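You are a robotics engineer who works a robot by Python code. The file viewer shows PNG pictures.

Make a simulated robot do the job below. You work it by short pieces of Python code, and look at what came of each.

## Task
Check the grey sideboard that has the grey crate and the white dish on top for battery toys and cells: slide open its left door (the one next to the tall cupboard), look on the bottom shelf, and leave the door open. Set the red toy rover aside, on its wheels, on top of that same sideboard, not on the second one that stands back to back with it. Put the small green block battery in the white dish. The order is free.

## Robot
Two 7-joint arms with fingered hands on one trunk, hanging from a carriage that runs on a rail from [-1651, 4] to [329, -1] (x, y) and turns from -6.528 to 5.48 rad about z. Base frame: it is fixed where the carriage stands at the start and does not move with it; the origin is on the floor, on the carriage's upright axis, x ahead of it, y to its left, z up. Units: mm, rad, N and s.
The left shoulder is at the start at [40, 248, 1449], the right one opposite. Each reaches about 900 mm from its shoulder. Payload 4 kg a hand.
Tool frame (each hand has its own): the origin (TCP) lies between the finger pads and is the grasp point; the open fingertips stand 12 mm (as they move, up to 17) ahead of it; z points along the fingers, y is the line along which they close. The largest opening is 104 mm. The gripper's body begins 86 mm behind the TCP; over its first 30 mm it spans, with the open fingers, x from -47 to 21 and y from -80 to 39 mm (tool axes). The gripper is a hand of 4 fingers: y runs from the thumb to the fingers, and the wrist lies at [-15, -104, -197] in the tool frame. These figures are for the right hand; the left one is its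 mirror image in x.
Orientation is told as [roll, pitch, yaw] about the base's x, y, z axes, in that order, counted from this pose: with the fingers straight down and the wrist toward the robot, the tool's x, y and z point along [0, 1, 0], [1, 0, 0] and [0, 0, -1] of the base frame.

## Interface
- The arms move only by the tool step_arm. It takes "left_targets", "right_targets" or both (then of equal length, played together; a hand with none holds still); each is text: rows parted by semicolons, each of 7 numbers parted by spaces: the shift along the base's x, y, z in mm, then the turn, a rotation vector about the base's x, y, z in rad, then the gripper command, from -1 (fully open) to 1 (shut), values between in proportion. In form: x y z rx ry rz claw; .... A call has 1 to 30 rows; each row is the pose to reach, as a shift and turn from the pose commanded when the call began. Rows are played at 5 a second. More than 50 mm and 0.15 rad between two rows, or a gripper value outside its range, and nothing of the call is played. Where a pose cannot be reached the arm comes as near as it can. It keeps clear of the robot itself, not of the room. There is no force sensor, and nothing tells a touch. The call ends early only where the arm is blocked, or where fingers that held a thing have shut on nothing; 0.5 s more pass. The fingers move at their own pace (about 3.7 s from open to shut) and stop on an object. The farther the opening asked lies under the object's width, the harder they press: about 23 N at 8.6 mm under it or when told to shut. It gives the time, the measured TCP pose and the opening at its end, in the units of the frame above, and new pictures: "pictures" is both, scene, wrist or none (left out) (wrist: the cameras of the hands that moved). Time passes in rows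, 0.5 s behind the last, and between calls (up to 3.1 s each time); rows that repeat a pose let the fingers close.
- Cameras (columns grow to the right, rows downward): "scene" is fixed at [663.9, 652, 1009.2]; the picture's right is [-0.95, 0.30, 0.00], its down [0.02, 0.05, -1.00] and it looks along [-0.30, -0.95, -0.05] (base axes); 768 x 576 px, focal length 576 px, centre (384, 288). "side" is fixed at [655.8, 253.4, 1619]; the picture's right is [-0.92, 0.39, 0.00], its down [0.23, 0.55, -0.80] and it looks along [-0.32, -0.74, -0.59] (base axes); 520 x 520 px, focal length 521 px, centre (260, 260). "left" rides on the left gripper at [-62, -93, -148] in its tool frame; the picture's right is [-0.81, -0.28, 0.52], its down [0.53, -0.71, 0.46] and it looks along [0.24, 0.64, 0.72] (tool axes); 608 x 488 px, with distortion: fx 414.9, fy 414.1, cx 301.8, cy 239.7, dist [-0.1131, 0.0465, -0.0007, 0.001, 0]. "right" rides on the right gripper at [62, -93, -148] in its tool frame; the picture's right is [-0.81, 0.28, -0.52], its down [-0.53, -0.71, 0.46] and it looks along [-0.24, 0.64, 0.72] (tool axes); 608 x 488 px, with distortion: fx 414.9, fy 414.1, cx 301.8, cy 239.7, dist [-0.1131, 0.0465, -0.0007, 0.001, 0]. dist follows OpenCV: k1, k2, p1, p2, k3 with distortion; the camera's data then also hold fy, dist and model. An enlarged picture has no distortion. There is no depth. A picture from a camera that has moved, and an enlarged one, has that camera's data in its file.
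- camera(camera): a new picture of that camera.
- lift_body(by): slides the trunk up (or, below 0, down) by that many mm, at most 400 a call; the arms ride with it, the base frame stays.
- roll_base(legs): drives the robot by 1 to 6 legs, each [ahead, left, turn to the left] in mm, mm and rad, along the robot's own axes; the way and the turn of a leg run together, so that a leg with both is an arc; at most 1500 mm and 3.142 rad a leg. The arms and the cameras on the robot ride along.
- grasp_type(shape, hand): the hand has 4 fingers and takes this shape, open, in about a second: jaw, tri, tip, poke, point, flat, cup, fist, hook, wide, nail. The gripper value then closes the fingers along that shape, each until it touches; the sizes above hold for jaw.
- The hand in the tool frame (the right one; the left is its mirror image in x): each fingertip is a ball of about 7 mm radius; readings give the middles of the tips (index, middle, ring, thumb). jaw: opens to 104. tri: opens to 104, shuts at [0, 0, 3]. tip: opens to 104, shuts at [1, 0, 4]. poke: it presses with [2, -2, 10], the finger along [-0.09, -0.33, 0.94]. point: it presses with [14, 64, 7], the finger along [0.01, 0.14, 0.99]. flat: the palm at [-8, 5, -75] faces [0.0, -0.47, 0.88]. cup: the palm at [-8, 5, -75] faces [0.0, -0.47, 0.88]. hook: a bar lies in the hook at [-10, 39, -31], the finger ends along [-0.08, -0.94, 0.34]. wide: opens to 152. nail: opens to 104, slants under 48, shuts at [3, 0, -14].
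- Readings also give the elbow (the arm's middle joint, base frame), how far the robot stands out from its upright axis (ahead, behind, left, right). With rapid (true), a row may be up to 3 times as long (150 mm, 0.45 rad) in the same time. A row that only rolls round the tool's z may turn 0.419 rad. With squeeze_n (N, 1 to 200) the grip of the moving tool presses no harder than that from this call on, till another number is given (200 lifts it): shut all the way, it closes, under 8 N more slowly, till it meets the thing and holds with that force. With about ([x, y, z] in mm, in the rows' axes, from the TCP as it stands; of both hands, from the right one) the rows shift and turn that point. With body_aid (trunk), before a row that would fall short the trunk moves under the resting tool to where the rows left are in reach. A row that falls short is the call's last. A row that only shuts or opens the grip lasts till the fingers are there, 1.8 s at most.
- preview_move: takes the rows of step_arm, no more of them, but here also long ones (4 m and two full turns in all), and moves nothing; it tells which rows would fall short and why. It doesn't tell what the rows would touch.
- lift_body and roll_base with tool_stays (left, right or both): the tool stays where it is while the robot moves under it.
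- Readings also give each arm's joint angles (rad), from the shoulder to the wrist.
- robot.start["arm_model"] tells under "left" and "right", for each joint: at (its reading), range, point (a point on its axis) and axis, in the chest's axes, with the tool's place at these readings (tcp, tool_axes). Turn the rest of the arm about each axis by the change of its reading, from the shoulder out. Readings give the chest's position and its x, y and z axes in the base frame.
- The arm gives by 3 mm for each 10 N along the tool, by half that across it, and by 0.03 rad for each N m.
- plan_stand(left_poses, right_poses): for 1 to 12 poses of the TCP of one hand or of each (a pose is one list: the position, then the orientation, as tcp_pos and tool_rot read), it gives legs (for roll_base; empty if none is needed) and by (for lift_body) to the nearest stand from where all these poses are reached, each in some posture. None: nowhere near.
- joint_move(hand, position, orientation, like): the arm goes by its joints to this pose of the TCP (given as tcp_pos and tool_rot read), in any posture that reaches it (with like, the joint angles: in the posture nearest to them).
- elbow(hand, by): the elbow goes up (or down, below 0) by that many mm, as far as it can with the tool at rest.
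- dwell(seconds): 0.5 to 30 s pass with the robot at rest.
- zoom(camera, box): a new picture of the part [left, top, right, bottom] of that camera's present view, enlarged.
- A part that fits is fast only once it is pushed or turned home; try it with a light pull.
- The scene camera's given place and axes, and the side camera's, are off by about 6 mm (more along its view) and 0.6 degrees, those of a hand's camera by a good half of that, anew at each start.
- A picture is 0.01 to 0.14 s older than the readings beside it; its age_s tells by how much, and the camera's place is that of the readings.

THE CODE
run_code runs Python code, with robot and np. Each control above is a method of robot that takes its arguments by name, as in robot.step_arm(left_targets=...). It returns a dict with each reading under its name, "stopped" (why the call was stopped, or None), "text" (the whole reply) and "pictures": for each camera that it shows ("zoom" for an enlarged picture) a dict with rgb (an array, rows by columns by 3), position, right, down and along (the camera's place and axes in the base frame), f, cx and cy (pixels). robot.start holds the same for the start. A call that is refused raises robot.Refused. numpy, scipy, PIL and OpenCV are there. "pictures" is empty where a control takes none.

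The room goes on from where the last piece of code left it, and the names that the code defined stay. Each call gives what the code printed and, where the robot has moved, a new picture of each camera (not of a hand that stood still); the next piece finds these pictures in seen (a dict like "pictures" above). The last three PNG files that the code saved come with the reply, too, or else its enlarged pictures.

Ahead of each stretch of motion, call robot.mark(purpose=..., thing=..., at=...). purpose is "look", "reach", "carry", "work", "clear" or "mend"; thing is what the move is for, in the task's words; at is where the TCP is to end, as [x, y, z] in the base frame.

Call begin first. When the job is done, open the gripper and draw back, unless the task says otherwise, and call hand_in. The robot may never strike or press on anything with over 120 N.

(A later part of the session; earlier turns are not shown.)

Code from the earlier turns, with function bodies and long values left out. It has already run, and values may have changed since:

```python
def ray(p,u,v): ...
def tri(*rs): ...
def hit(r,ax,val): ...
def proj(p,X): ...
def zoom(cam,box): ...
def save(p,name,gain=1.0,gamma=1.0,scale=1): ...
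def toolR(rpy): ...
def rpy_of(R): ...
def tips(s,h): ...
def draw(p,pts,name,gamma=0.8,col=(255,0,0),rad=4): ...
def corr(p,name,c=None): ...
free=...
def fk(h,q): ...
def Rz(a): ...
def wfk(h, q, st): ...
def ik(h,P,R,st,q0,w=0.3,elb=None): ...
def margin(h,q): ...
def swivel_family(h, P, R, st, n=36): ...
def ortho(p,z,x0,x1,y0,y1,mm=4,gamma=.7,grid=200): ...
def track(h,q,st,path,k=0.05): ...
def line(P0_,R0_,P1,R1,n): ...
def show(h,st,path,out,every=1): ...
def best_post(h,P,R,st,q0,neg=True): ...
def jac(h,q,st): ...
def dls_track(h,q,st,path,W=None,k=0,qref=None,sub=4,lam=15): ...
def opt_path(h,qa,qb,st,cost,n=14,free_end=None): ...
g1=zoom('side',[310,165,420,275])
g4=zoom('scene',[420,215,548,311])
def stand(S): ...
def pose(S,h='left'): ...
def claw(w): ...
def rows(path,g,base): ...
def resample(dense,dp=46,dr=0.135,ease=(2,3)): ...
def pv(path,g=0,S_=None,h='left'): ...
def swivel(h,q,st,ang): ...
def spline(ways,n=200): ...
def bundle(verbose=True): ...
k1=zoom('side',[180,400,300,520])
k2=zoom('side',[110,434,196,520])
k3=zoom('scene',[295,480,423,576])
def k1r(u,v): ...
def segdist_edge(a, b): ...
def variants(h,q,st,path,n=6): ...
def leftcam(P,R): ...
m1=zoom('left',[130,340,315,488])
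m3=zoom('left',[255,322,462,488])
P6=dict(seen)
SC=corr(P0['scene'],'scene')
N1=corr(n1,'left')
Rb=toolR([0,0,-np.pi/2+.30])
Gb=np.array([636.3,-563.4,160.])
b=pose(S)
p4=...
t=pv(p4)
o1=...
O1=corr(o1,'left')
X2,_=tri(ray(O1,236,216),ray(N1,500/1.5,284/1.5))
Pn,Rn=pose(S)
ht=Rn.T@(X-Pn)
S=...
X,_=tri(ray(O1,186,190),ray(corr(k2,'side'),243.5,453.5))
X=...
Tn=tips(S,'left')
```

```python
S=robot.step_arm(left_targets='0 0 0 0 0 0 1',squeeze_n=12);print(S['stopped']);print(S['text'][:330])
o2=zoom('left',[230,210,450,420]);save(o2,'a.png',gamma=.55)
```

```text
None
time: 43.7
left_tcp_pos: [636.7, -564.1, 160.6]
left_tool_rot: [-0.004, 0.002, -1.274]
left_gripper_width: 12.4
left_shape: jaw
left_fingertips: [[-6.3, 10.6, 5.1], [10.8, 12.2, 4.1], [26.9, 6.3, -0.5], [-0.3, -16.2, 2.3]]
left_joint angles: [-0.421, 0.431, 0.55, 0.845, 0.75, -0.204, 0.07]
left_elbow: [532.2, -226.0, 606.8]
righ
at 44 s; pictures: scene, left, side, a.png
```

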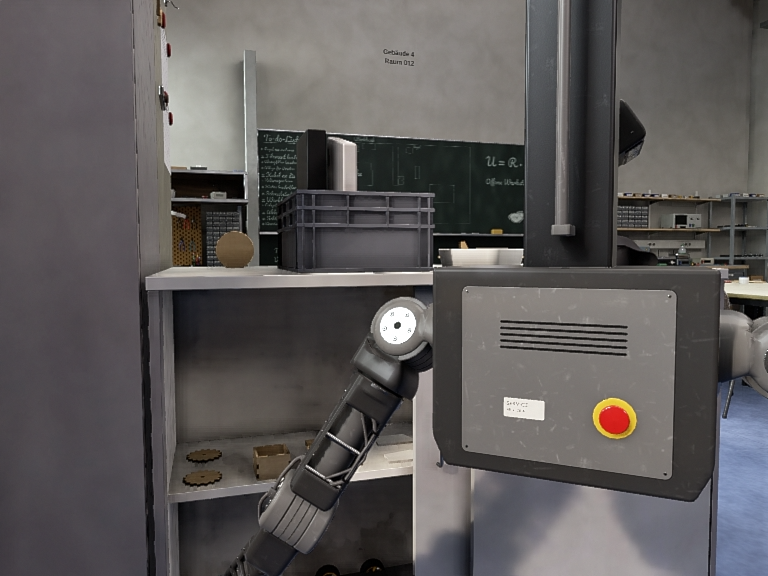

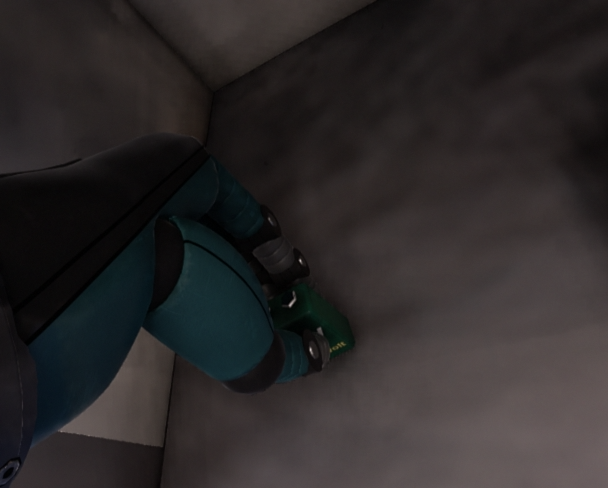

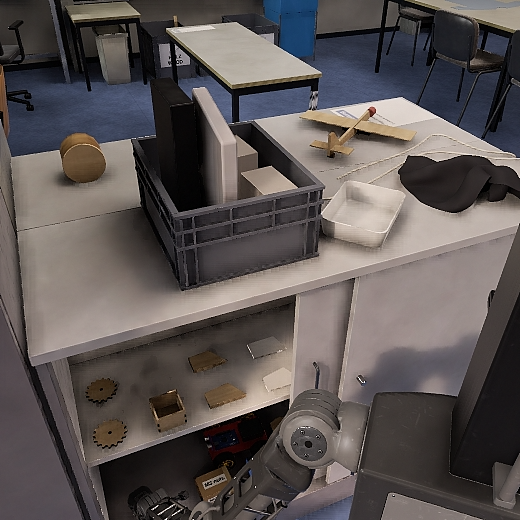

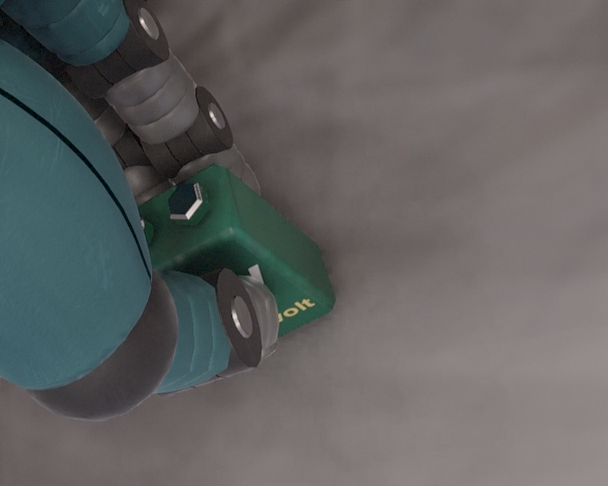

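```python
G1=corr(g1,'side');print('rim z',hit(ray(corr(g4,'scene'),400,202),1,-505))
rim=np.array([hit(ray(G1,u/2,v/2),2,1020) for u,v in[(345,140),(920,265),(710,655),(80,500)]]);print(rim.tolist(),rim.mean(0))
st=stand(S);q=np.array(S['left_joint angles']);b=pose(S)
Ro=toolR([0,0,-1.68]);out=np.array([320,-380,300.])
p5=resample(spline([b,(np.array([634,-558,190.]),Rb),(np.array([590,-470,235.]),toolR([0,0,-1.35])),(np.array([470,-400,270.]),toolR([0,0,-1.5])),(out,Ro)]),dp=42,ease=(3,2))
O=variants('left',q,st,p5,4);show('left',st,p5,O[0],2)
for o in O:print(o[-1][0].round(2))
print(pv(p5))
Rdish=toolR([0,0,-2.1])
for lift in(400,650):
    st3=st[:3]+(st[3]+lift,);a=out+[0,0,lift]
    w=[(a,Ro),(np.array([200,-380,max(950,a[2]+70)]),toolR([0,0,-1.9])),(np.array([90,-440,1075.]),Rdish),(np.array([42,-570,1075.]),Rdish),(np.array([38,-585,1002.]),Rdish)]
    p6=resample(spline(w),dp=42);print('lift',lift);show('left',st3,p6,dls_track('left',O[0][-1][0],st3,p6),2)
```

```text
rim z [  64.9 -505.  1020.3]
[[9.4, -708.8, 1020.0], [-88.7, -596.8, 1020.0], [59.3, -469.7, 1020.0], [156.5, -579.9, 1020.0]] [  34.125 -588.8   1020.   ]
1 [ 634. -558.  189.] [-0.48  0.33  0.69  1.06  0.58 -0.33  0.14] e 0.1 m 0.67 elb [ 532. -189.  603.] wr [ 618. -454.  386.]
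3 [ 613. -509.  225.] [-0.65  0.16  0.75  1.4   0.49 -0.43  0.18] e 0.2 m 0.51 elb [ 530. -116.  613.] wr [ 600. -404.  423.]
5 [ 570. -448.  242.] [-0.78 -0.    0.72  1.63  0.44 -0.42  0.16] e 0.2 m 0.38 elb [515. -51. 632.] wr [ 565. -342.  439.]
7 [ 506. -411.  261.] [-0.83 -0.17  0.66  1.83  0.33 -0.45  0.13] e 0.0 m 0.24 elb [482.  -6. 644.] wr [ 509. -305.  458.]
9 [ 433. -392.  278.] [-0.84 -0.31  0.57  1.98  0.2  -0.49  0.09] e 0.0 m 0.1 elb [443.  20. 650.] wr [ 445. -288.  476.]
11 [ 358. -383.  293.] [-0.83 -0.39  0.44  2.07  0.02 -0.54  0.11] e 0.0 m 0.01 elb [415.  31. 653.] wr [ 379. -280.  490.]
13 [ 320. -380.  300.] [-0.83 -0.39  0.35  2.1  -0.1  -0.56  0.18] e 0.0 m 0.01 elb [412.  32. 653.] wr [ 346. -278.  497.]
[-0.83 -0.39  0.35  2.1  -0.1  -0.56  0.18]
[-0.83 -0.4   0.35  2.1  -0.09 -0.56  0.16]
[-0.85 -0.34  0.32  2.1  -0.15 -0.57  0.27]
[-0.82 -0.4   0.36  2.1  -0.09 -0.56  0.15]
[-0.87 -0.27  0.27  2.1  -0.2  -0.58  0.39]
every row is in reach
lift 400
1 [ 305. -379.  739.] [-0.87 -0.4   0.3   2.23 -0.12 -0.65  0.16] e 0.2 m 0.0 elb [ 414.   42. 1064.] wr [ 335. -278.  936.]
3 [ 273. -378.  815.] [-0.93 -0.4   0.17  2.46 -0.19 -0.84  0.15] e 0.0 m 0.0 elb [ 418.   52. 1076.] wr [ 309. -278. 1013.]
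5 [ 237. -378.  890.] [-0.8  -0.4   0.05  2.51 -0.35 -1.03  0.15] e 42.4 m 0.0 elb [ 395.   32. 1050.] wr [ 259. -293. 1051.]
7 [ 193. -381.  960.] [-0.51 -0.4  -0.1   2.51 -0.56 -1.38  0.1 ] e 71.7 m 0.0 elb [ 343.  -21. 1006.] wr [ 187. -318. 1115.]
9 [ 142. -393. 1024.] [-0.13 -0.4  -0.19  2.51 -0.65 -1.79 -0.05] e 57.8 m 0.0 elb [ 268. -101.  982.] wr [ 142. -338. 1212.]
11 [  92. -436. 1073.] [ 0.13 -0.4  -0.11  2.51 -0.57 -1.95 -0.17] e 10.4 m 0.0 elb [ 218. -162.  988.] wr [ 148. -361. 1271.]
13 [  60. -509. 1094.] [ 0.37 -0.38  0.07  2.32 -0.49 -1.94 -0.22] e 0.0 m 0.03 elb [ 180. -222. 1009.] wr [ 127. -427. 1292.]
15 [  40. -577. 1063.] [ 0.45 -0.33  0.2   2.09 -0.4  -1.79 -0.21] e 0.2 m 0.07 elb [ 178. -251. 1015.] wr [ 106. -494. 1260.]
17 [  38. -585. 1012.] [ 0.36 -0.33  0.22  2.05 -0.36 -1.65 -0.19] e 0.0 m 0.07 elb [ 195. -232. 1001.] wr [ 104. -502. 1210.]
18 [  38. -585. 1002.] [ 0.34 -0.33  0.23  2.04 -0.35 -1.62 -0.19] e 0.0 m 0.07 elb [ 198. -228.  998.] wr [ 104. -502. 1199.]
lift 650
1 [ 286. -378.  971.] [-0.84 -0.4   0.27  2.16 -0.16 -0.62  0.17] e 0.0 m 0.0 elb [ 408.   35. 1305.] wr [ 318. -277. 1168.]
3 [ 216. -378. 1011.] [-0.8  -0.4   0.11  2.25 -0.27 -0.76  0.13] e 0.0 m 0.0 elb [ 397.   31. 1298.] wr [ 262. -283. 1209.]
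5 [ 146. -394. 1046.] [-0.65 -0.39  0.01  2.26 -0.33 -0.93  0.05] e 0.0 m 0.01 elb [ 372.    3. 1272.] wr [ 204. -306. 1244.]
7 [  89. -441. 1075.] [-0.39 -0.36  0.02  2.18 -0.31 -1.11 -0.03] e 0.0 m 0.04 elb [ 333.  -55. 1237.] wr [ 155. -358. 1273.]
9 [  57. -512. 1092.] [-0.12 -0.31  0.12  2.03 -0.26 -1.21 -0.06] e 0.0 m 0.1 elb [ 293. -129. 1218.] wr [ 124. -430. 1289.]
11 [  40. -578. 1061.] [ 0.07 -0.23  0.2   1.77 -0.22 -1.13 -0.05] e 0.2 m 0.17 elb [ 275. -188. 1215.] wr [ 106. -495. 1259.]
13 [  38. -585. 1012.] [ 0.07 -0.21  0.22  1.62 -0.2  -1.   -0.03] e 0.1 m 0.19 elb [ 279. -196. 1214.] wr [ 104. -502. 1209.]
14 [  38. -585. 1002.] [ 0.08 -0.2   0.23  1.59 -0.2  -0.97 -0.03] e 0.0 m 0.2 elb [ 280. -197. 1214.] wr [ 104. -502. 1199.]
at 44 s; pictures: scene, side
```

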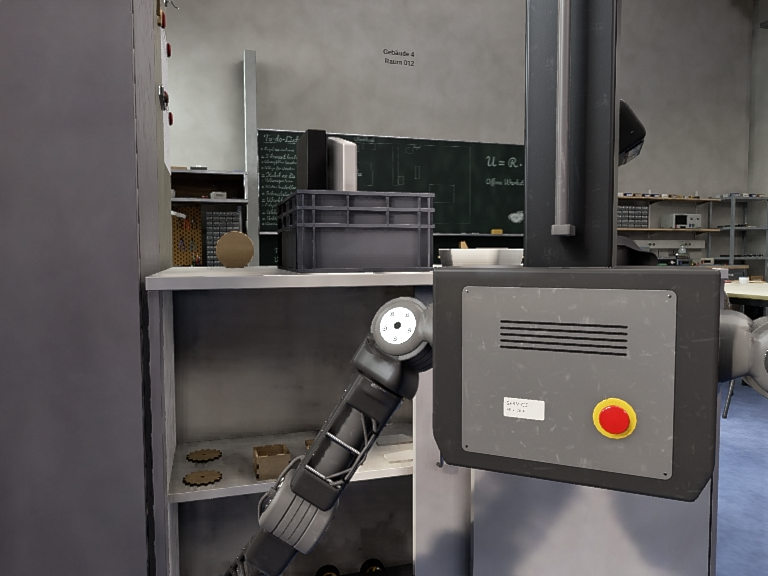

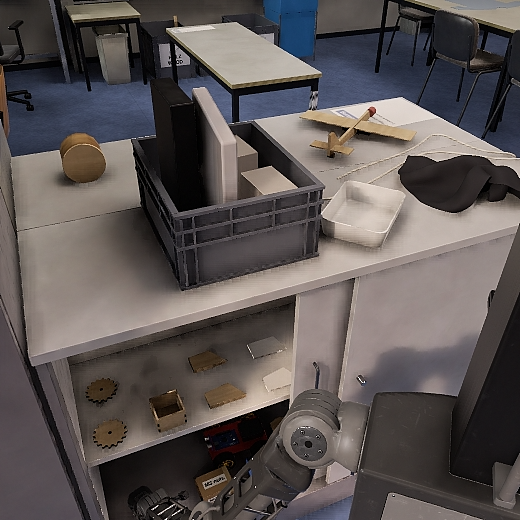

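```python
robot.mark(purpose='carry',thing='small green block battery',at=[34,-589,1003])
S=robot.step_arm(left_targets=rows(p5,1,b));print(S['stopped']);print(S['text'][:330])
r1=robot.camera(camera='left')['pictures']['left']
uv=proj(corr(r1,'left'),[[323,-692,165]])[0];print(uv)
r1z=zoom('left',[uv[0]-120,max(0,uv[1]-96),uv[0]+120,max(0,uv[1]-96)+192]);save(r1z,'a.png',gamma=.5,scale=1.5)
o3=zoom('left',[230,210,450,420]);save(o3,'b.png',gamma=.55)
```

```text
rows 14 max step [38.553  0.046]
None
time: 47.0
left_tcp_pos: [321.8, -380.8, 298.0]
left_tool_rot: [-0.001, -0.002, -1.678]
left_gripper_width: 11.5
left_shape: jaw
left_fingertips: [[-5.7, 9.8, 3.8], [10.9, 11.4, 4.3], [26.9, 6.3, -0.5], [0.2, -17.7, 2.0]]
left_joint angles: [-0.942, 0.141, 0.063, 2.096, -0.442, -0.702, 1.009]
left_elbow: [551.9, -43.3, 667.3]
ri
[263.80726234 153.68082432]
at 47 s; pictures: scene, left, side, a.png, b.png
```

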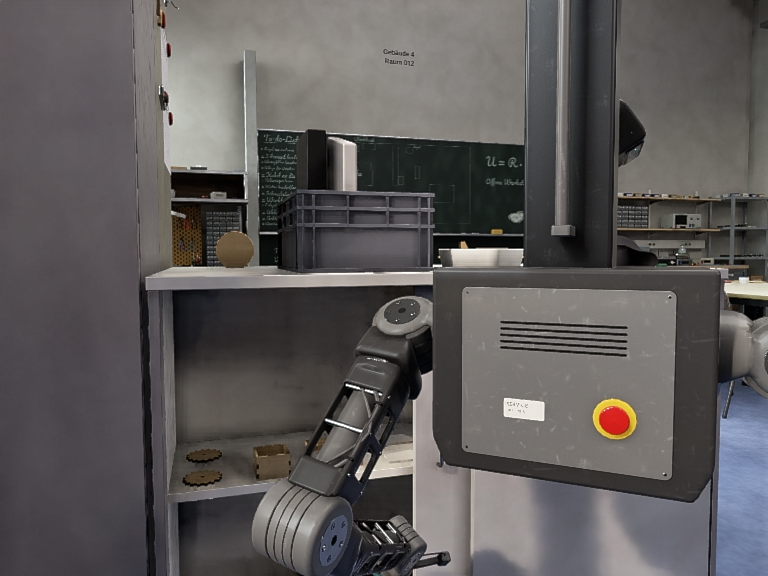

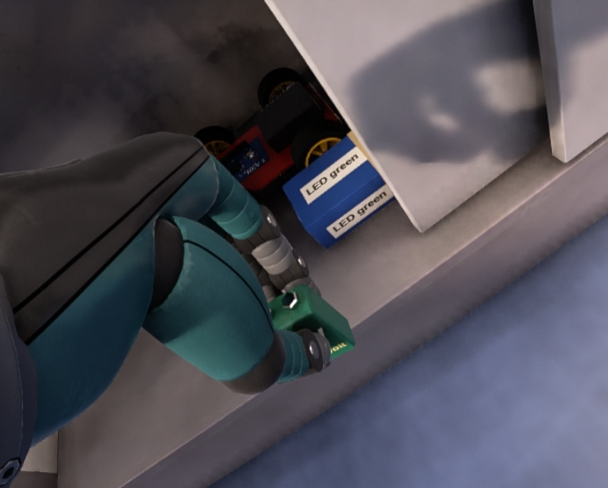

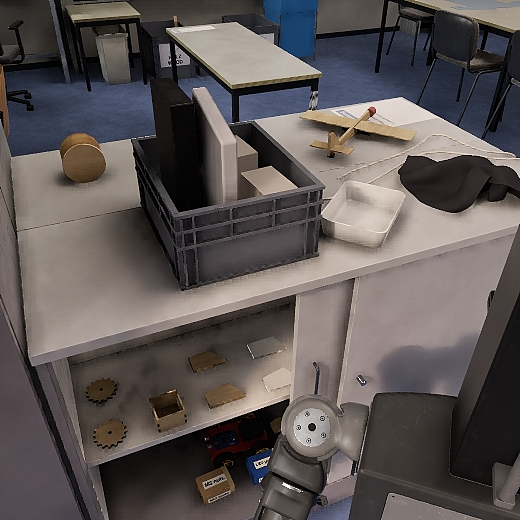

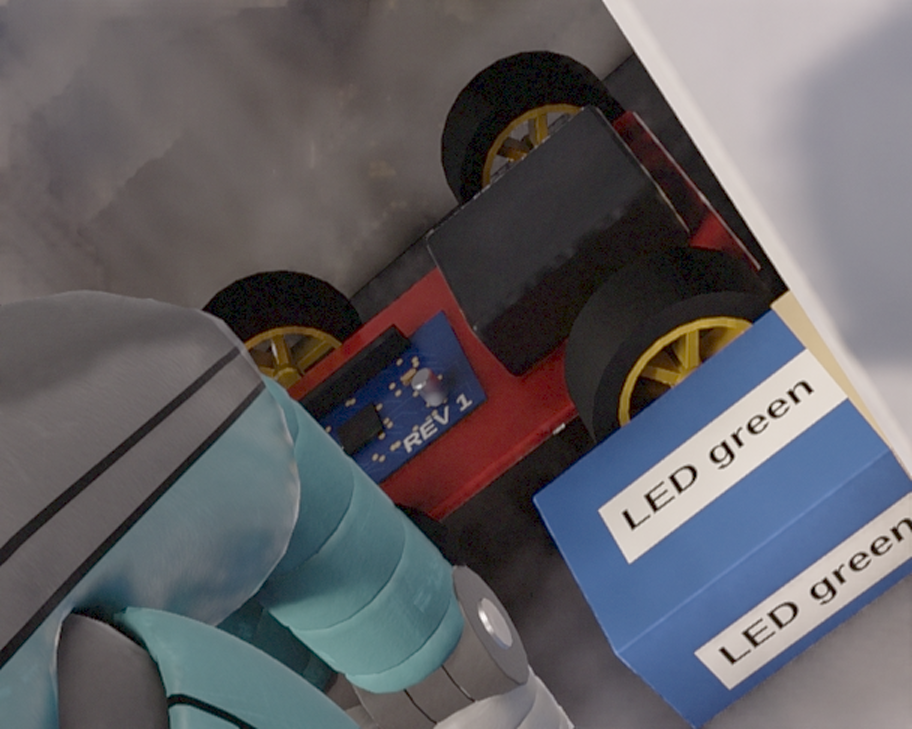

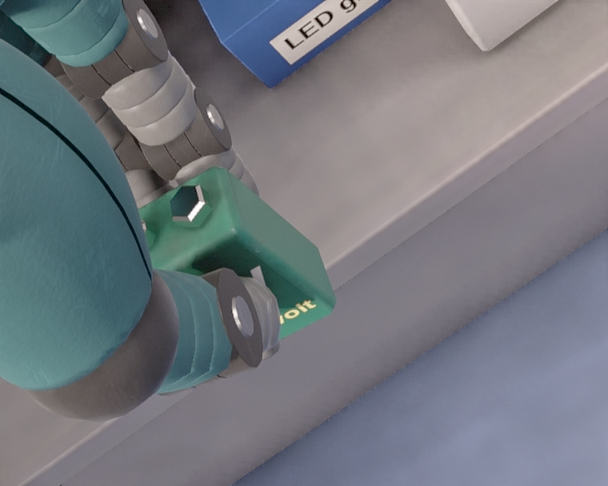

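```python
S=robot.lift_body(by=400);print(S['stopped'],S['left_tcp_pos'],S['left_gripper_width'])
if S['stopped'] is None:
    S=robot.lift_body(by=300);print(S['stopped']);print(S['text'][:330])
Pn,Rn=pose(S);uv=proj(SC,Pn)[0]
s1=zoom('scene',[uv[0]-64,uv[1]-55,uv[0]+64,uv[1]+41]);save(s1,'a.png',gamma=.7)
```

```text
None [320.8, -380.2, 698.2] 11.7
None
time: 56.5
left_tcp_pos: [320.8, -378.7, 998.3]
left_tool_rot: [-0.003, 0.0, -1.678]
left_gripper_width: 11.7
left_shape: jaw
left_fingertips: [[-6.1, 8.6, 3.8], [11.1, 11.1, 2.9], [26.9, 6.3, -0.5], [0.0, -17.9, 3.3]]
left_joint angles: [-0.941, 0.143, 0.061, 2.094, -0.442, -0.702, 1.009]
left_elbow: [553.0, -50.2, 1365.4]
righ
at 57 s; pictures: scene, right, left, side, a.png
```

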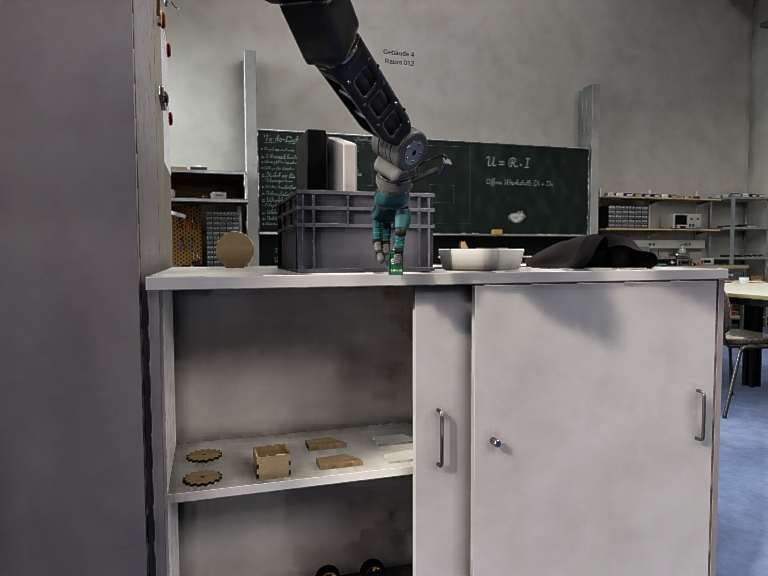

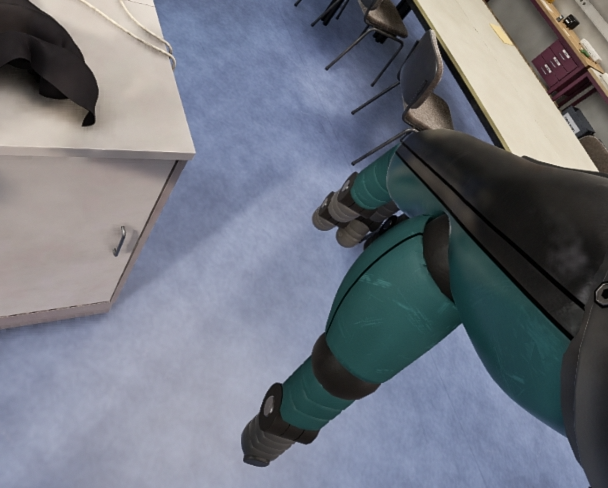

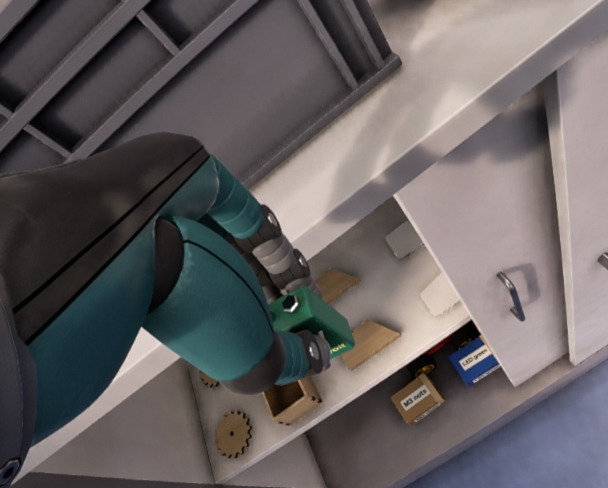

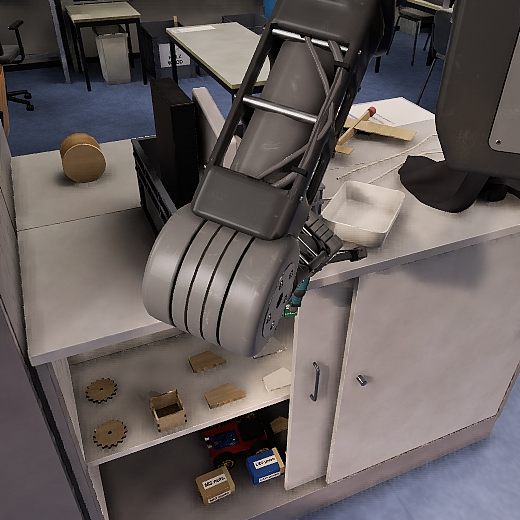

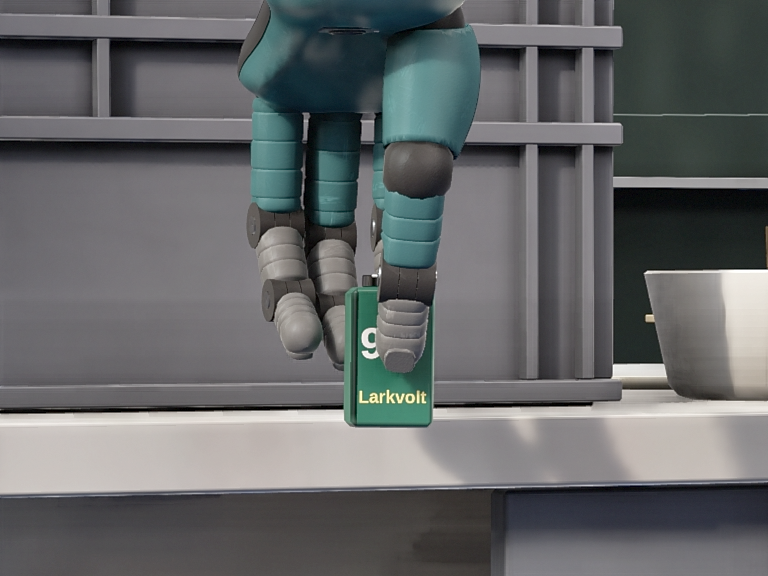

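```python
S1=corr(s1,'scene');print('batt bottom',hit(ray(S1,390,427),1,-365),'top edge',hit(ray(S1,560,421),1,-447))
print('crate corner by hand cam',hit(ray(corr(seen['left'],'left'),402,66),2,972.6))
st=stand(S);q=np.array(S['left_joint angles']);b=pose(S)
Rdish=toolR([0,-0.07,-1.8]);D=np.array([33,-590,1003.])
w=[b,(np.array([200,-388,1048.]),toolR([0,-.02,-1.73])),(np.array([85,-455,1082.]),toolR([0,-.05,-1.78])),(np.array([38,-560,1078.]),Rdish),(D+[0,0,35],Rdish)]
p6=resample(spline(w),dp=38,ease=(2,3));show('left',st,p6,dls_track('left',q,st,p6),1)
t=pv(p6+[(D,Rdish)]);print(t)
if t.startswith('every'):
    S=robot.step_arm(left_targets=rows(p6,1,b));print(S['stopped']);print(S['text'][:330])
    s2=zoom('scene',[420,195,548,291]);save(s2,'a.png',gamma=.8)
```

```text
batt bottom [ 325.4 -365.   969.4] top edge [ 236.7 -447.   967.5]
crate corner by hand cam [ 192.5 -506.2  972.6]
0 [ 310. -379. 1003.] [-0.93  0.13  0.04  2.11 -0.46 -0.72  1.  ] e 0.0 m 0.22 elb [ 551.  -47. 1362.] wr [ 337. -276. 1200.]
1 [ 289. -379. 1013.] [-0.9   0.11  0.01  2.14 -0.48 -0.78  0.98] e 0.1 m 0.25 elb [ 542.  -47. 1355.] wr [ 317. -276. 1209.]
2 [ 256. -380. 1027.] [-0.85  0.09 -0.04  2.16 -0.51 -0.85  0.95] e 0.1 m 0.31 elb [ 527.  -49. 1342.] wr [ 286. -277. 1223.]
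3 [ 224. -384. 1040.] [-0.78  0.06 -0.09  2.18 -0.54 -0.92  0.91] e 0.1 m 0.34 elb [ 509.  -54. 1327.] wr [ 254. -280. 1235.]
4 [ 191. -390. 1051.] [-0.7   0.04 -0.14  2.17 -0.56 -0.99  0.88] e 0.1 m 0.34 elb [ 488.  -62. 1312.] wr [ 223. -285. 1246.]
5 [ 159. -401. 1061.] [-0.61  0.01 -0.17  2.15 -0.58 -1.05  0.84] e 0.1 m 0.37 elb [ 465.  -74. 1296.] wr [ 193. -295. 1255.]
6 [ 128. -416. 1069.] [-0.51 -0.01 -0.19  2.11 -0.58 -1.1   0.81] e 0.1 m 0.39 elb [ 440.  -90. 1281.] wr [ 164. -310. 1263.]
7 [ 101. -437. 1077.] [-0.41 -0.03 -0.2   2.05 -0.57 -1.13  0.77] e 0.0 m 0.37 elb [ 415. -110. 1270.] wr [ 138. -330. 1269.]
8 [  79. -464. 1084.] [-0.3  -0.03 -0.19  1.99 -0.54 -1.16  0.74] e 0.0 m 0.37 elb [ 392. -134. 1261.] wr [ 117. -355. 1276.]
9 [  61. -494. 1090.] [-0.2  -0.03 -0.16  1.93 -0.5  -1.17  0.71] e 0.1 m 0.37 elb [ 372. -159. 1255.] wr [ 101. -384. 1281.]
10 [  48. -526. 1091.] [-0.11 -0.02 -0.14  1.84 -0.46 -1.16  0.69] e 0.1 m 0.39 elb [ 355. -186. 1253.] wr [  89. -415. 1281.]
11 [  38. -558. 1079.] [-0.02  0.   -0.11  1.73 -0.43 -1.12  0.68] e 0.1 m 0.4 elb [ 342. -211. 1254.] wr [  80. -447. 1269.]
12 [  35. -576. 1060.] [ 0.02  0.01 -0.09  1.62 -0.42 -1.06  0.7 ] e 0.0 m 0.41 elb [ 335. -225. 1255.] wr [  76. -464. 1250.]
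13 [  34. -586. 1046.] [ 0.05  0.02 -0.09  1.55 -0.42 -1.02  0.71] e 0.0 m 0.42 elb [ 331. -232. 1256.] wr [  75. -474. 1235.]
14 [  33. -590. 1038.] [ 0.06  0.02 -0.08  1.52 -0.42 -0.99  0.72] e 0.0 m 0.42 elb [ 329. -236. 1257.] wr [  74. -478. 1227.]
every row is in reach
rows 15 max step [35.298  0.016]
None
time: 60.0
left_tcp_pos: [33.8, -591.0, 1038.8]
left_tool_rot: [0.001, -0.071, -1.806]
left_gripper_width: 11.7
left_shape: jaw
left_fingertips: [[-6.1, 8.6, 3.8], [10.2, 10.5, 3.6], [26.9, 6.3, -0.5], [1.0, -16.5, 2.7]]
left_joint angles: [0.098, 0.225, -0.29, 1.517, -0.305, -1.059, 0.916]
left_elbow: [364.5, -281.5, 1266.0]
ri
at 60 s; pictures: scene, left, side, a.png
```

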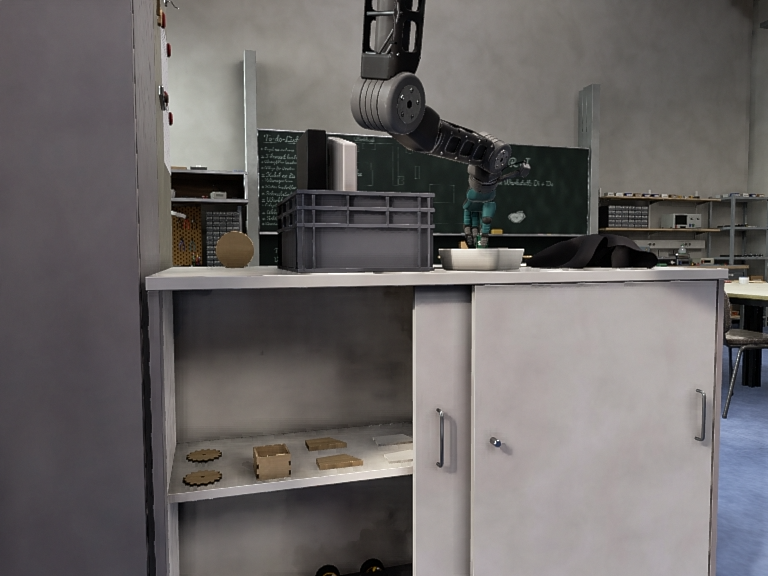

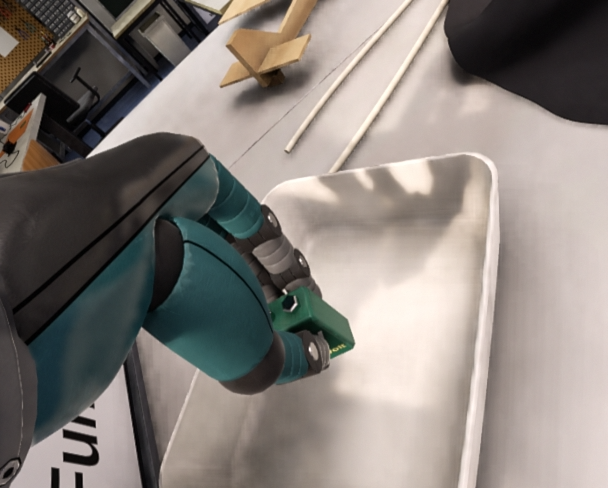

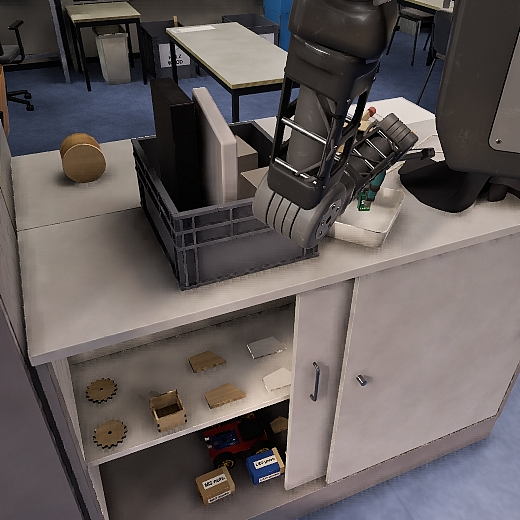

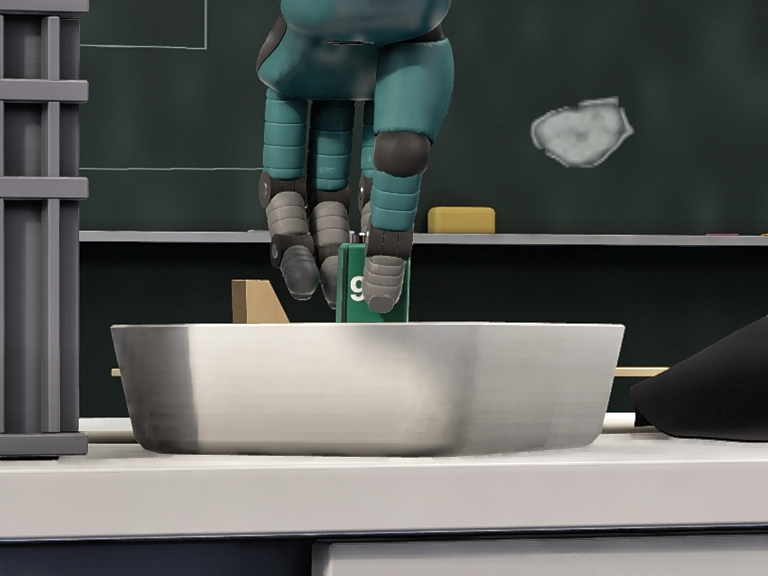

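```python
S2=corr(s2,'scene');bt=hit(ray(S2,360,244),1,-579);hb=hit(ray(S1,362,288),1,-368)[2]-969.4;db=hit(ray(S2,400,456),1,-500)
print(bt,hb,db);drop=bt[2]-hb-(db[2]+2.5);print('drop',drop)
drop=float(np.clip(drop,33,42))
txt='; '.join('0 0 %.1f 0 0 0 1'%(-drop*t) for t in(.25,.52,.74,.88,.96,1))
S=robot.step_arm(left_targets=txt);print(S['stopped']);print(S['text'][:330])
o4=zoom('left',[230,210,450,420]);save(o4,'a.png',gamma=1.0)
s3=zoom('side',[320,165,410,255]);save(s3,'b.png')
```

```text
[  44.5 -579.  1051.9] 43.5 [  67.1 -500.   970.5]
drop 35.40000000000009
None
time: 61.7
left_tcp_pos: [34.2, -591.3, 1003.9]
left_tool_rot: [0.001, -0.071, -1.806]
left_gripper_width: 10.7
left_shape: jaw
left_fingertips: [[-5.5, 9.8, 5.7], [10.2, 10.5, 3.6], [26.9, 6.3, -0.5], [-0.7, -17.3, 3.2]]
left_joint angles: [0.112, 0.204, -0.297, 1.4, -0.342, -0.967, 0.958]
left_elbow: [358.8, -282.6, 1265.8]
ri
at 62 s; pictures: scene, left, side, a.png, b.png
```

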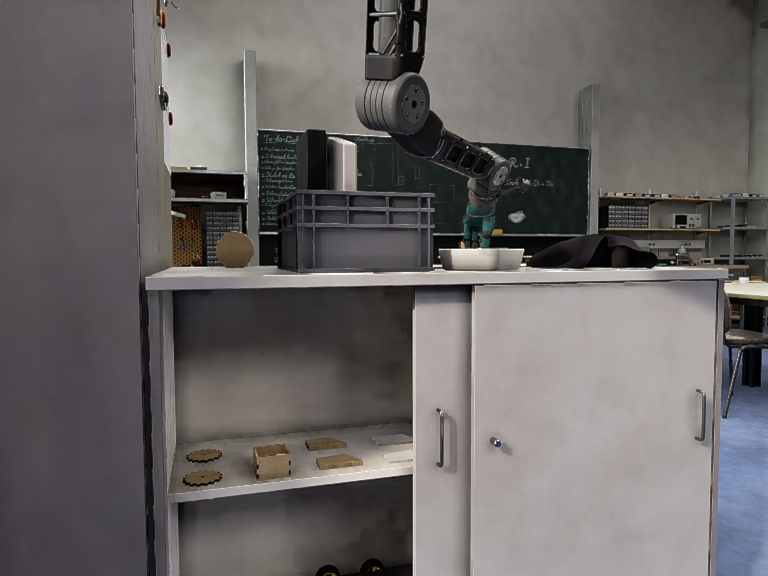

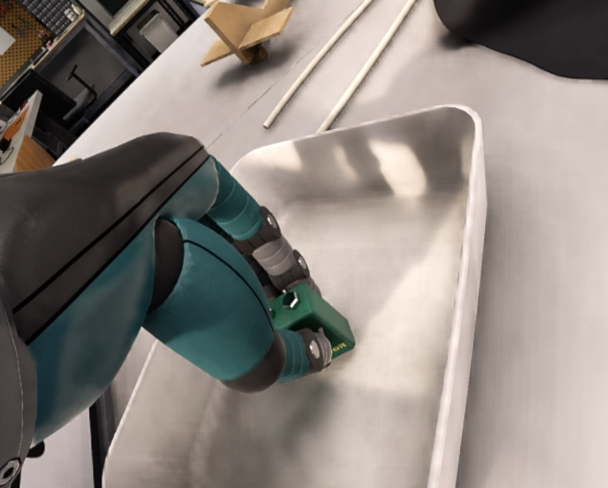

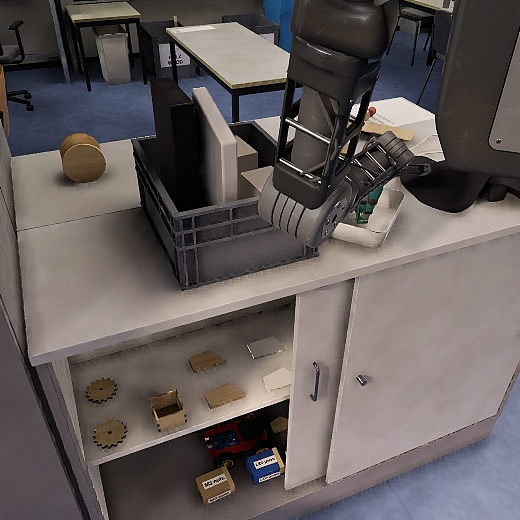

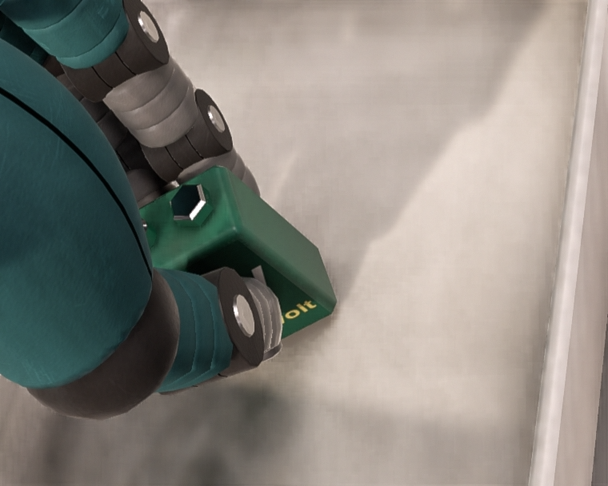

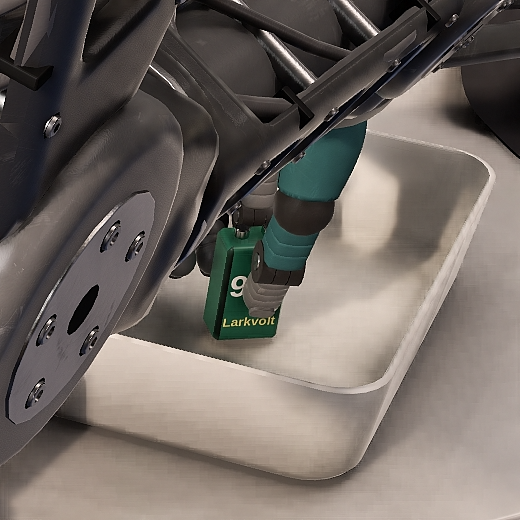

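```python
b=pose(S);st=stand(S)
Rv=toolR([0,0,-np.pi/2-.054]);back=np.array([350,-378,975.])
w=[(b[0]+[0,0,-1],b[1]),(b[0]+[0,1,40],b[1]),(np.array([48,-560,1078.]),b[1]),(np.array([95,-450,1075.]),toolR([0,-.04,-1.76])),(np.array([210,-386,1035.]),toolR([0,-.02,-1.7])),(back,Rv)]
p7=resample(spline(w),dp=42,ease=(2,2))
full=[(b[0]+[0,0,-1],b[1])]*2+p7
t=pv(full);print(t,[p.round().tolist() for p,R in p7])
if t.startswith('every'):
    robot.mark(purpose='clear',thing='small green block battery',at=back.tolist())
    S=robot.step_arm(left_targets=rows(full,[1]+[claw(42)]*(len(full)-1),b));print(S['stopped']);print(S['text'][:330])
    s4=zoom('side',[320,165,410,255]);save(s4,'b.png')
```

```text
every row is in reach [[33.0, -593.0, 1016.0], [34.0, -591.0, 1042.0], [44.0, -570.0, 1072.0], [57.0, -536.0, 1086.0], [69.0, -500.0, 1087.0], [85.0, -465.0, 1080.0], [108.0, -435.0, 1070.0], [138.0, -413.0, 1059.0], [172.0, -397.0, 1048.0], [207.0, -387.0, 1036.0], [243.0, -380.0, 1022.0], [279.0, -378.0, 1007.0], [315.0, -377.0, 991.0], [338.0, -378.0, 980.0], [350.0, -378.0, 975.0]]
rows 17 max step [38.95   0.021]
None
time: 66.3
left_tcp_pos: [351.0, -377.5, 974.5]
left_tool_rot: [0.005, -0.005, -1.622]
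left_gripper_width: 41.8
left_shape: jaw
left_fingertips: [[-5.9, 28.8, 3.7], [10.4, 28.2, 4.1], [26.2, 28.2, 0.5], [0.2, -29.0, 3.2]]
left_joint angles: [-0.951, 0.449, -0.082, 2.012, -0.569, -0.787, 1.484]
left_elbow: [610.6, -122.4, 1384.9]
at 66 s; pictures: scene, left, side, b.png
```

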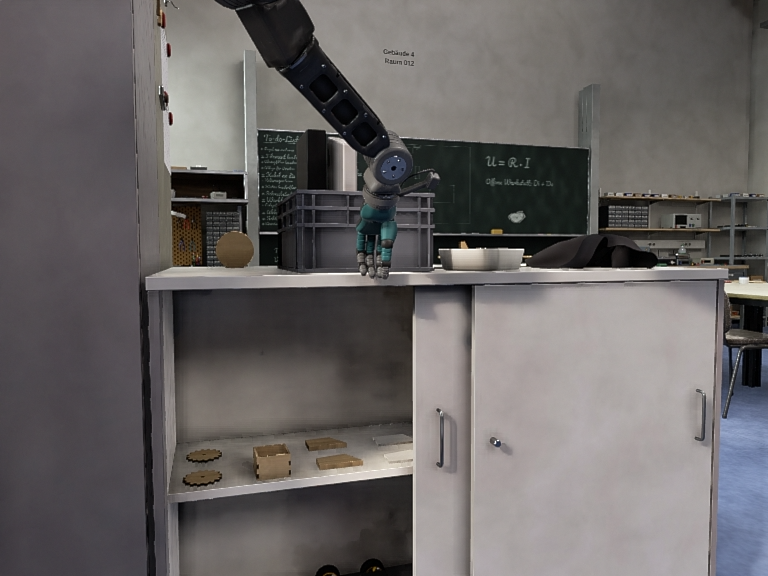

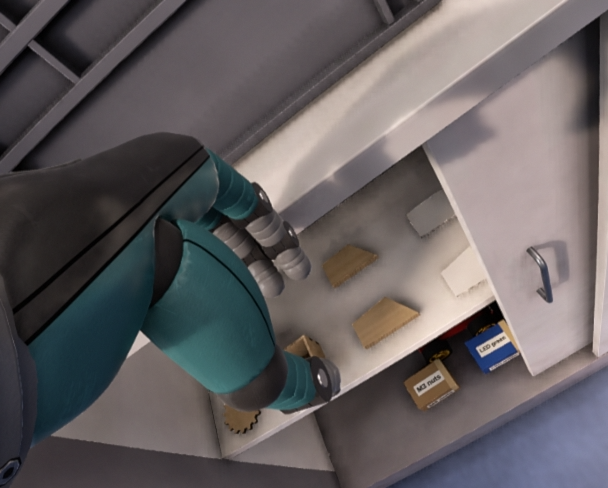

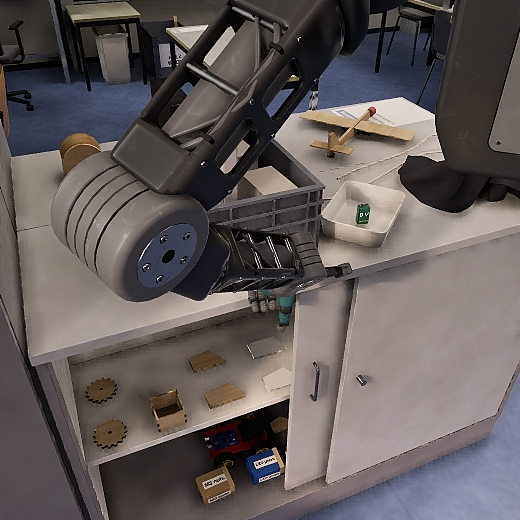

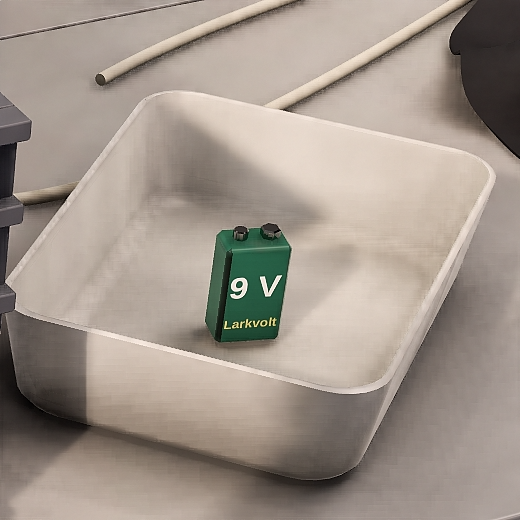

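```python
k5=zoom('side',[193,403,280,490])
R1=corr(r1z,'left');K1=corr(k1,'side');M1=corr(m1,'left');K3=corr(k3,'scene');M3=corr(m3,'left')
def rr(u,v):return ray(R1,u/1.5,v/1.5)
print('box far front top',tri(k1r(499,203),rr(425,236),ray(K3,390,559)))
print('box far rear top',tri(k1r(674,150),rr(592,106),ray(K3,541,538)))
print('box near front top',tri(k1r(546,332),rr(476,330),ray(M1,420,293)))
print('box near front bot',tri(k1r(549,366),rr(520,379),ray(M1,388,309)))
print('pcb',tri(k1r(519,374),rr(486,401),ray(M1,386,285)),tri(k1r(472,252),rr(443,311),ray(M1,465,284)))
print('plate far rear',tri(k1r(676,134),rr(632,112)))
print('hub far front',tri(k1r(281,238),rr(287,377),ray(M3,502,443)))
print('led blt',tri(k1r(574,503),rr(533,497)))
for z in(165,):
  print('plate',[hit(k1r(*uv),2,z) for uv in[(198,279),(676,134),(775,365),(277,522),(530,440),(400,217)]],hit(rr(500,465),2,z),hit(rr(400,297),2,z))
  print('plate lower edge',hit(rr(505,468),1,-644),hit(k1r(532,449),1,-644))
save(k5,'a.png',gamma=.45,scale=2)
save(ortho(corr(k5,'side'),165,200,450,-800,-590,mm=.25,gamma=.45,grid=50),'b.png')
```

```text
box far front top (array([ 305.9, -725.1,  193. ]), [0.7, 0.9, 0.2])
box far rear top (array([ 238.3, -721.7,  192. ]), [1.2, 0.5, 1.2])
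box near front top (array([ 308.7, -670.4,  189.4]), [1.8, 0.7, 1.1])
box near front bot (array([ 308.6, -670. ,  166.3]), [0.2, 0.4, 0.3])
pcb (array([ 320.3, -670.6,  167.6]), [0.3, 0.5, 0.6]) (array([ 317.2, -726.1,  167. ]), [0.3, 0.7, 0.9])
plate far rear (array([ 226.6, -745.1,  166.8]), [0.5, 0.5])
hub far front (array([ 380.2, -762.1,  165.4]), [1.3, 1.6, 0.3])
led blt (array([ 322.6, -609.8,  175. ]), [0.7, 0.7])
plate [array([ 415.6, -756.4,  165. ]), array([ 225.5, -746.5,  165. ]), array([ 231.7, -638.7,  165. ]), array([ 421.1, -649.6,  165. ]), array([ 326.1, -645. ,  165. ]), array([ 336.6, -752.6,  165. ])] [ 327.8 -644.6  165. ] [ 328.4 -755.6  165. ]
plate lower edge [ 327.3 -644.   163.4] [ 325.8 -644.   160.6]
at 66 s; pictures: a.png, b.png
```

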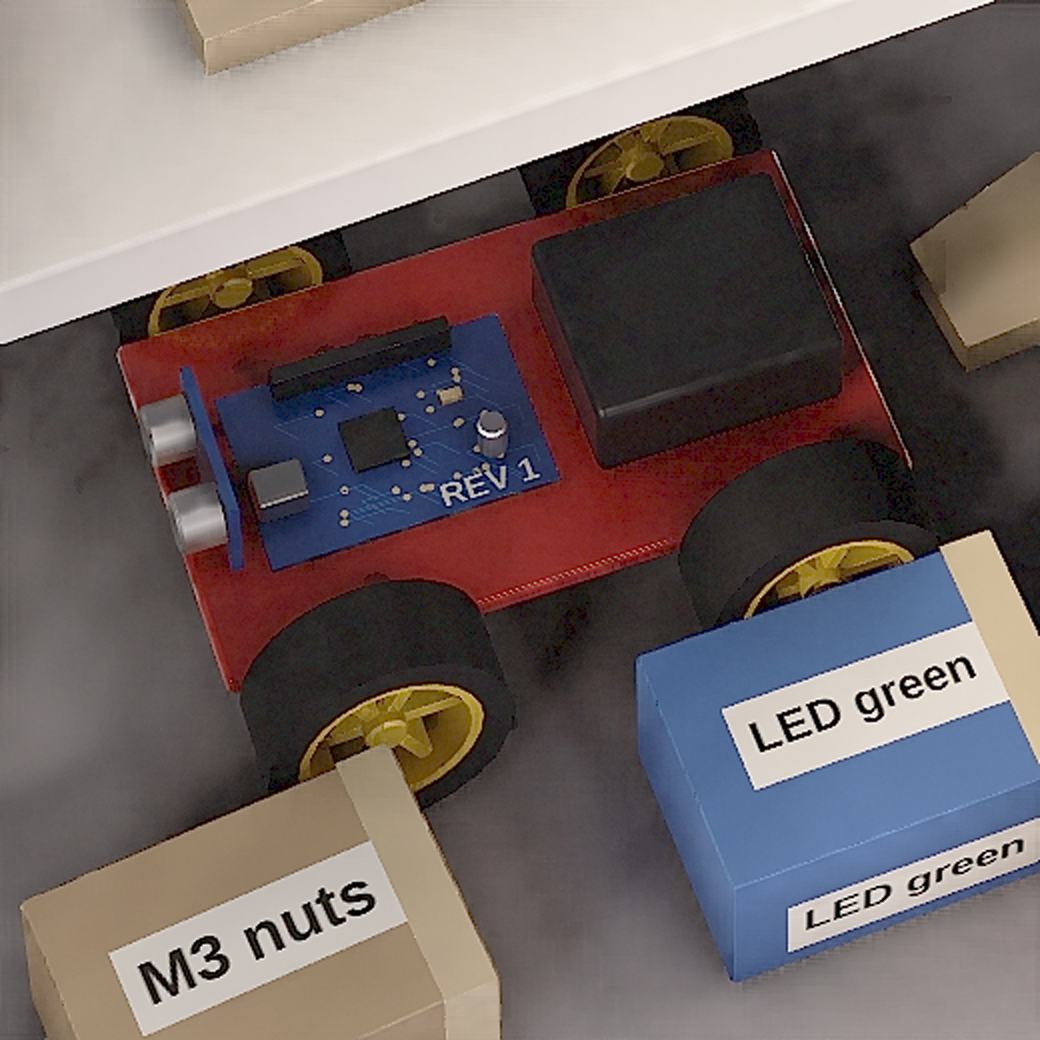

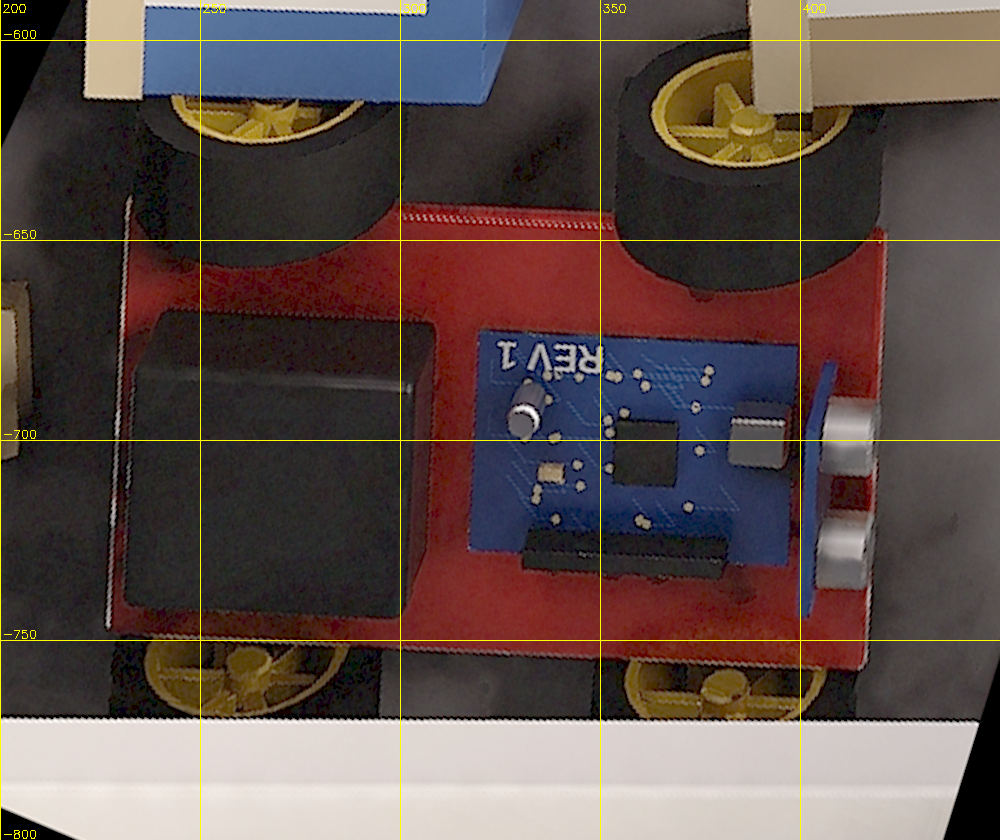

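```python
t1=zoom('scene',[340,130,468,226]);save(t1,'a.png',gamma=.6)
Pn,Rn=pose(S);print('cam',seen['left']['position'],hit(ray(SC,439,176),1,seen['left']['position'][1]))
robot.mark(purpose='reach',thing='red toy rover',at=[274,-696,181])
S=robot.lift_body(by=-400);print(S['stopped'],S['left_tcp_pos'])
if S['stopped'] is None:
    S=robot.lift_body(by=-300);print(S['stopped']);print(S['text'])
```

```text
cam [ 295.  -280.5 1122.7] [ 273.6 -280.5 1145. ]
None [351.0, -377.3, 574.7]
None
time: 75.7
left_tcp_pos: [351.0, -378.1, 275.2]
left_tool_rot: [0.007, -0.003, -1.623]
left_gripper_width: 41.8
left_shape: jaw
left_fingertips: [[-5.9, 28.8, 3.7], [10.4, 28.2, 4.1], [26.2, 28.2, 0.5], [0.2, -29.0, 3.2]]
left_joint angles: [-0.951, 0.447, -0.082, 2.014, -0.571, -0.791, 1.482]
left_elbow: [607.0, -122.9, 684.5]
right_tcp_pos: [-355.7, -19.4, 710.4]
right_tool_rot: [0.0, -0.001, -2.3]
right_gripper_width: 103.5
right_shape: jaw
right_fingertips: [[5.8, 58.4, 3.1], [-11.4, 58.8, 3.9], [-27.9, 58.7, -0.5], [0.4, -59.2, 2.6]]
right_joint angles: [-0.066, 0.735, 0.578, 2.428, 0.939, -1.82, 0.251]
right_elbow: [-189.9, 282.3, 649.1]
trunk travel left (down, up): [-1.0, 762.0]
robot x, y, heading: [198.5, -1.4, -2.302]
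stands out: [461.0, 261.0, 458.0, 555.0]
chest position: [200.5, -0.8, 878.6]
chest axes: [[-0.6662, -0.7458, 0.0], [0.7458, -0.6662, 0.0], [0.0, 0.0, 1.0]]
at 76 s; pictures: scene, right, left, side, a.png
```

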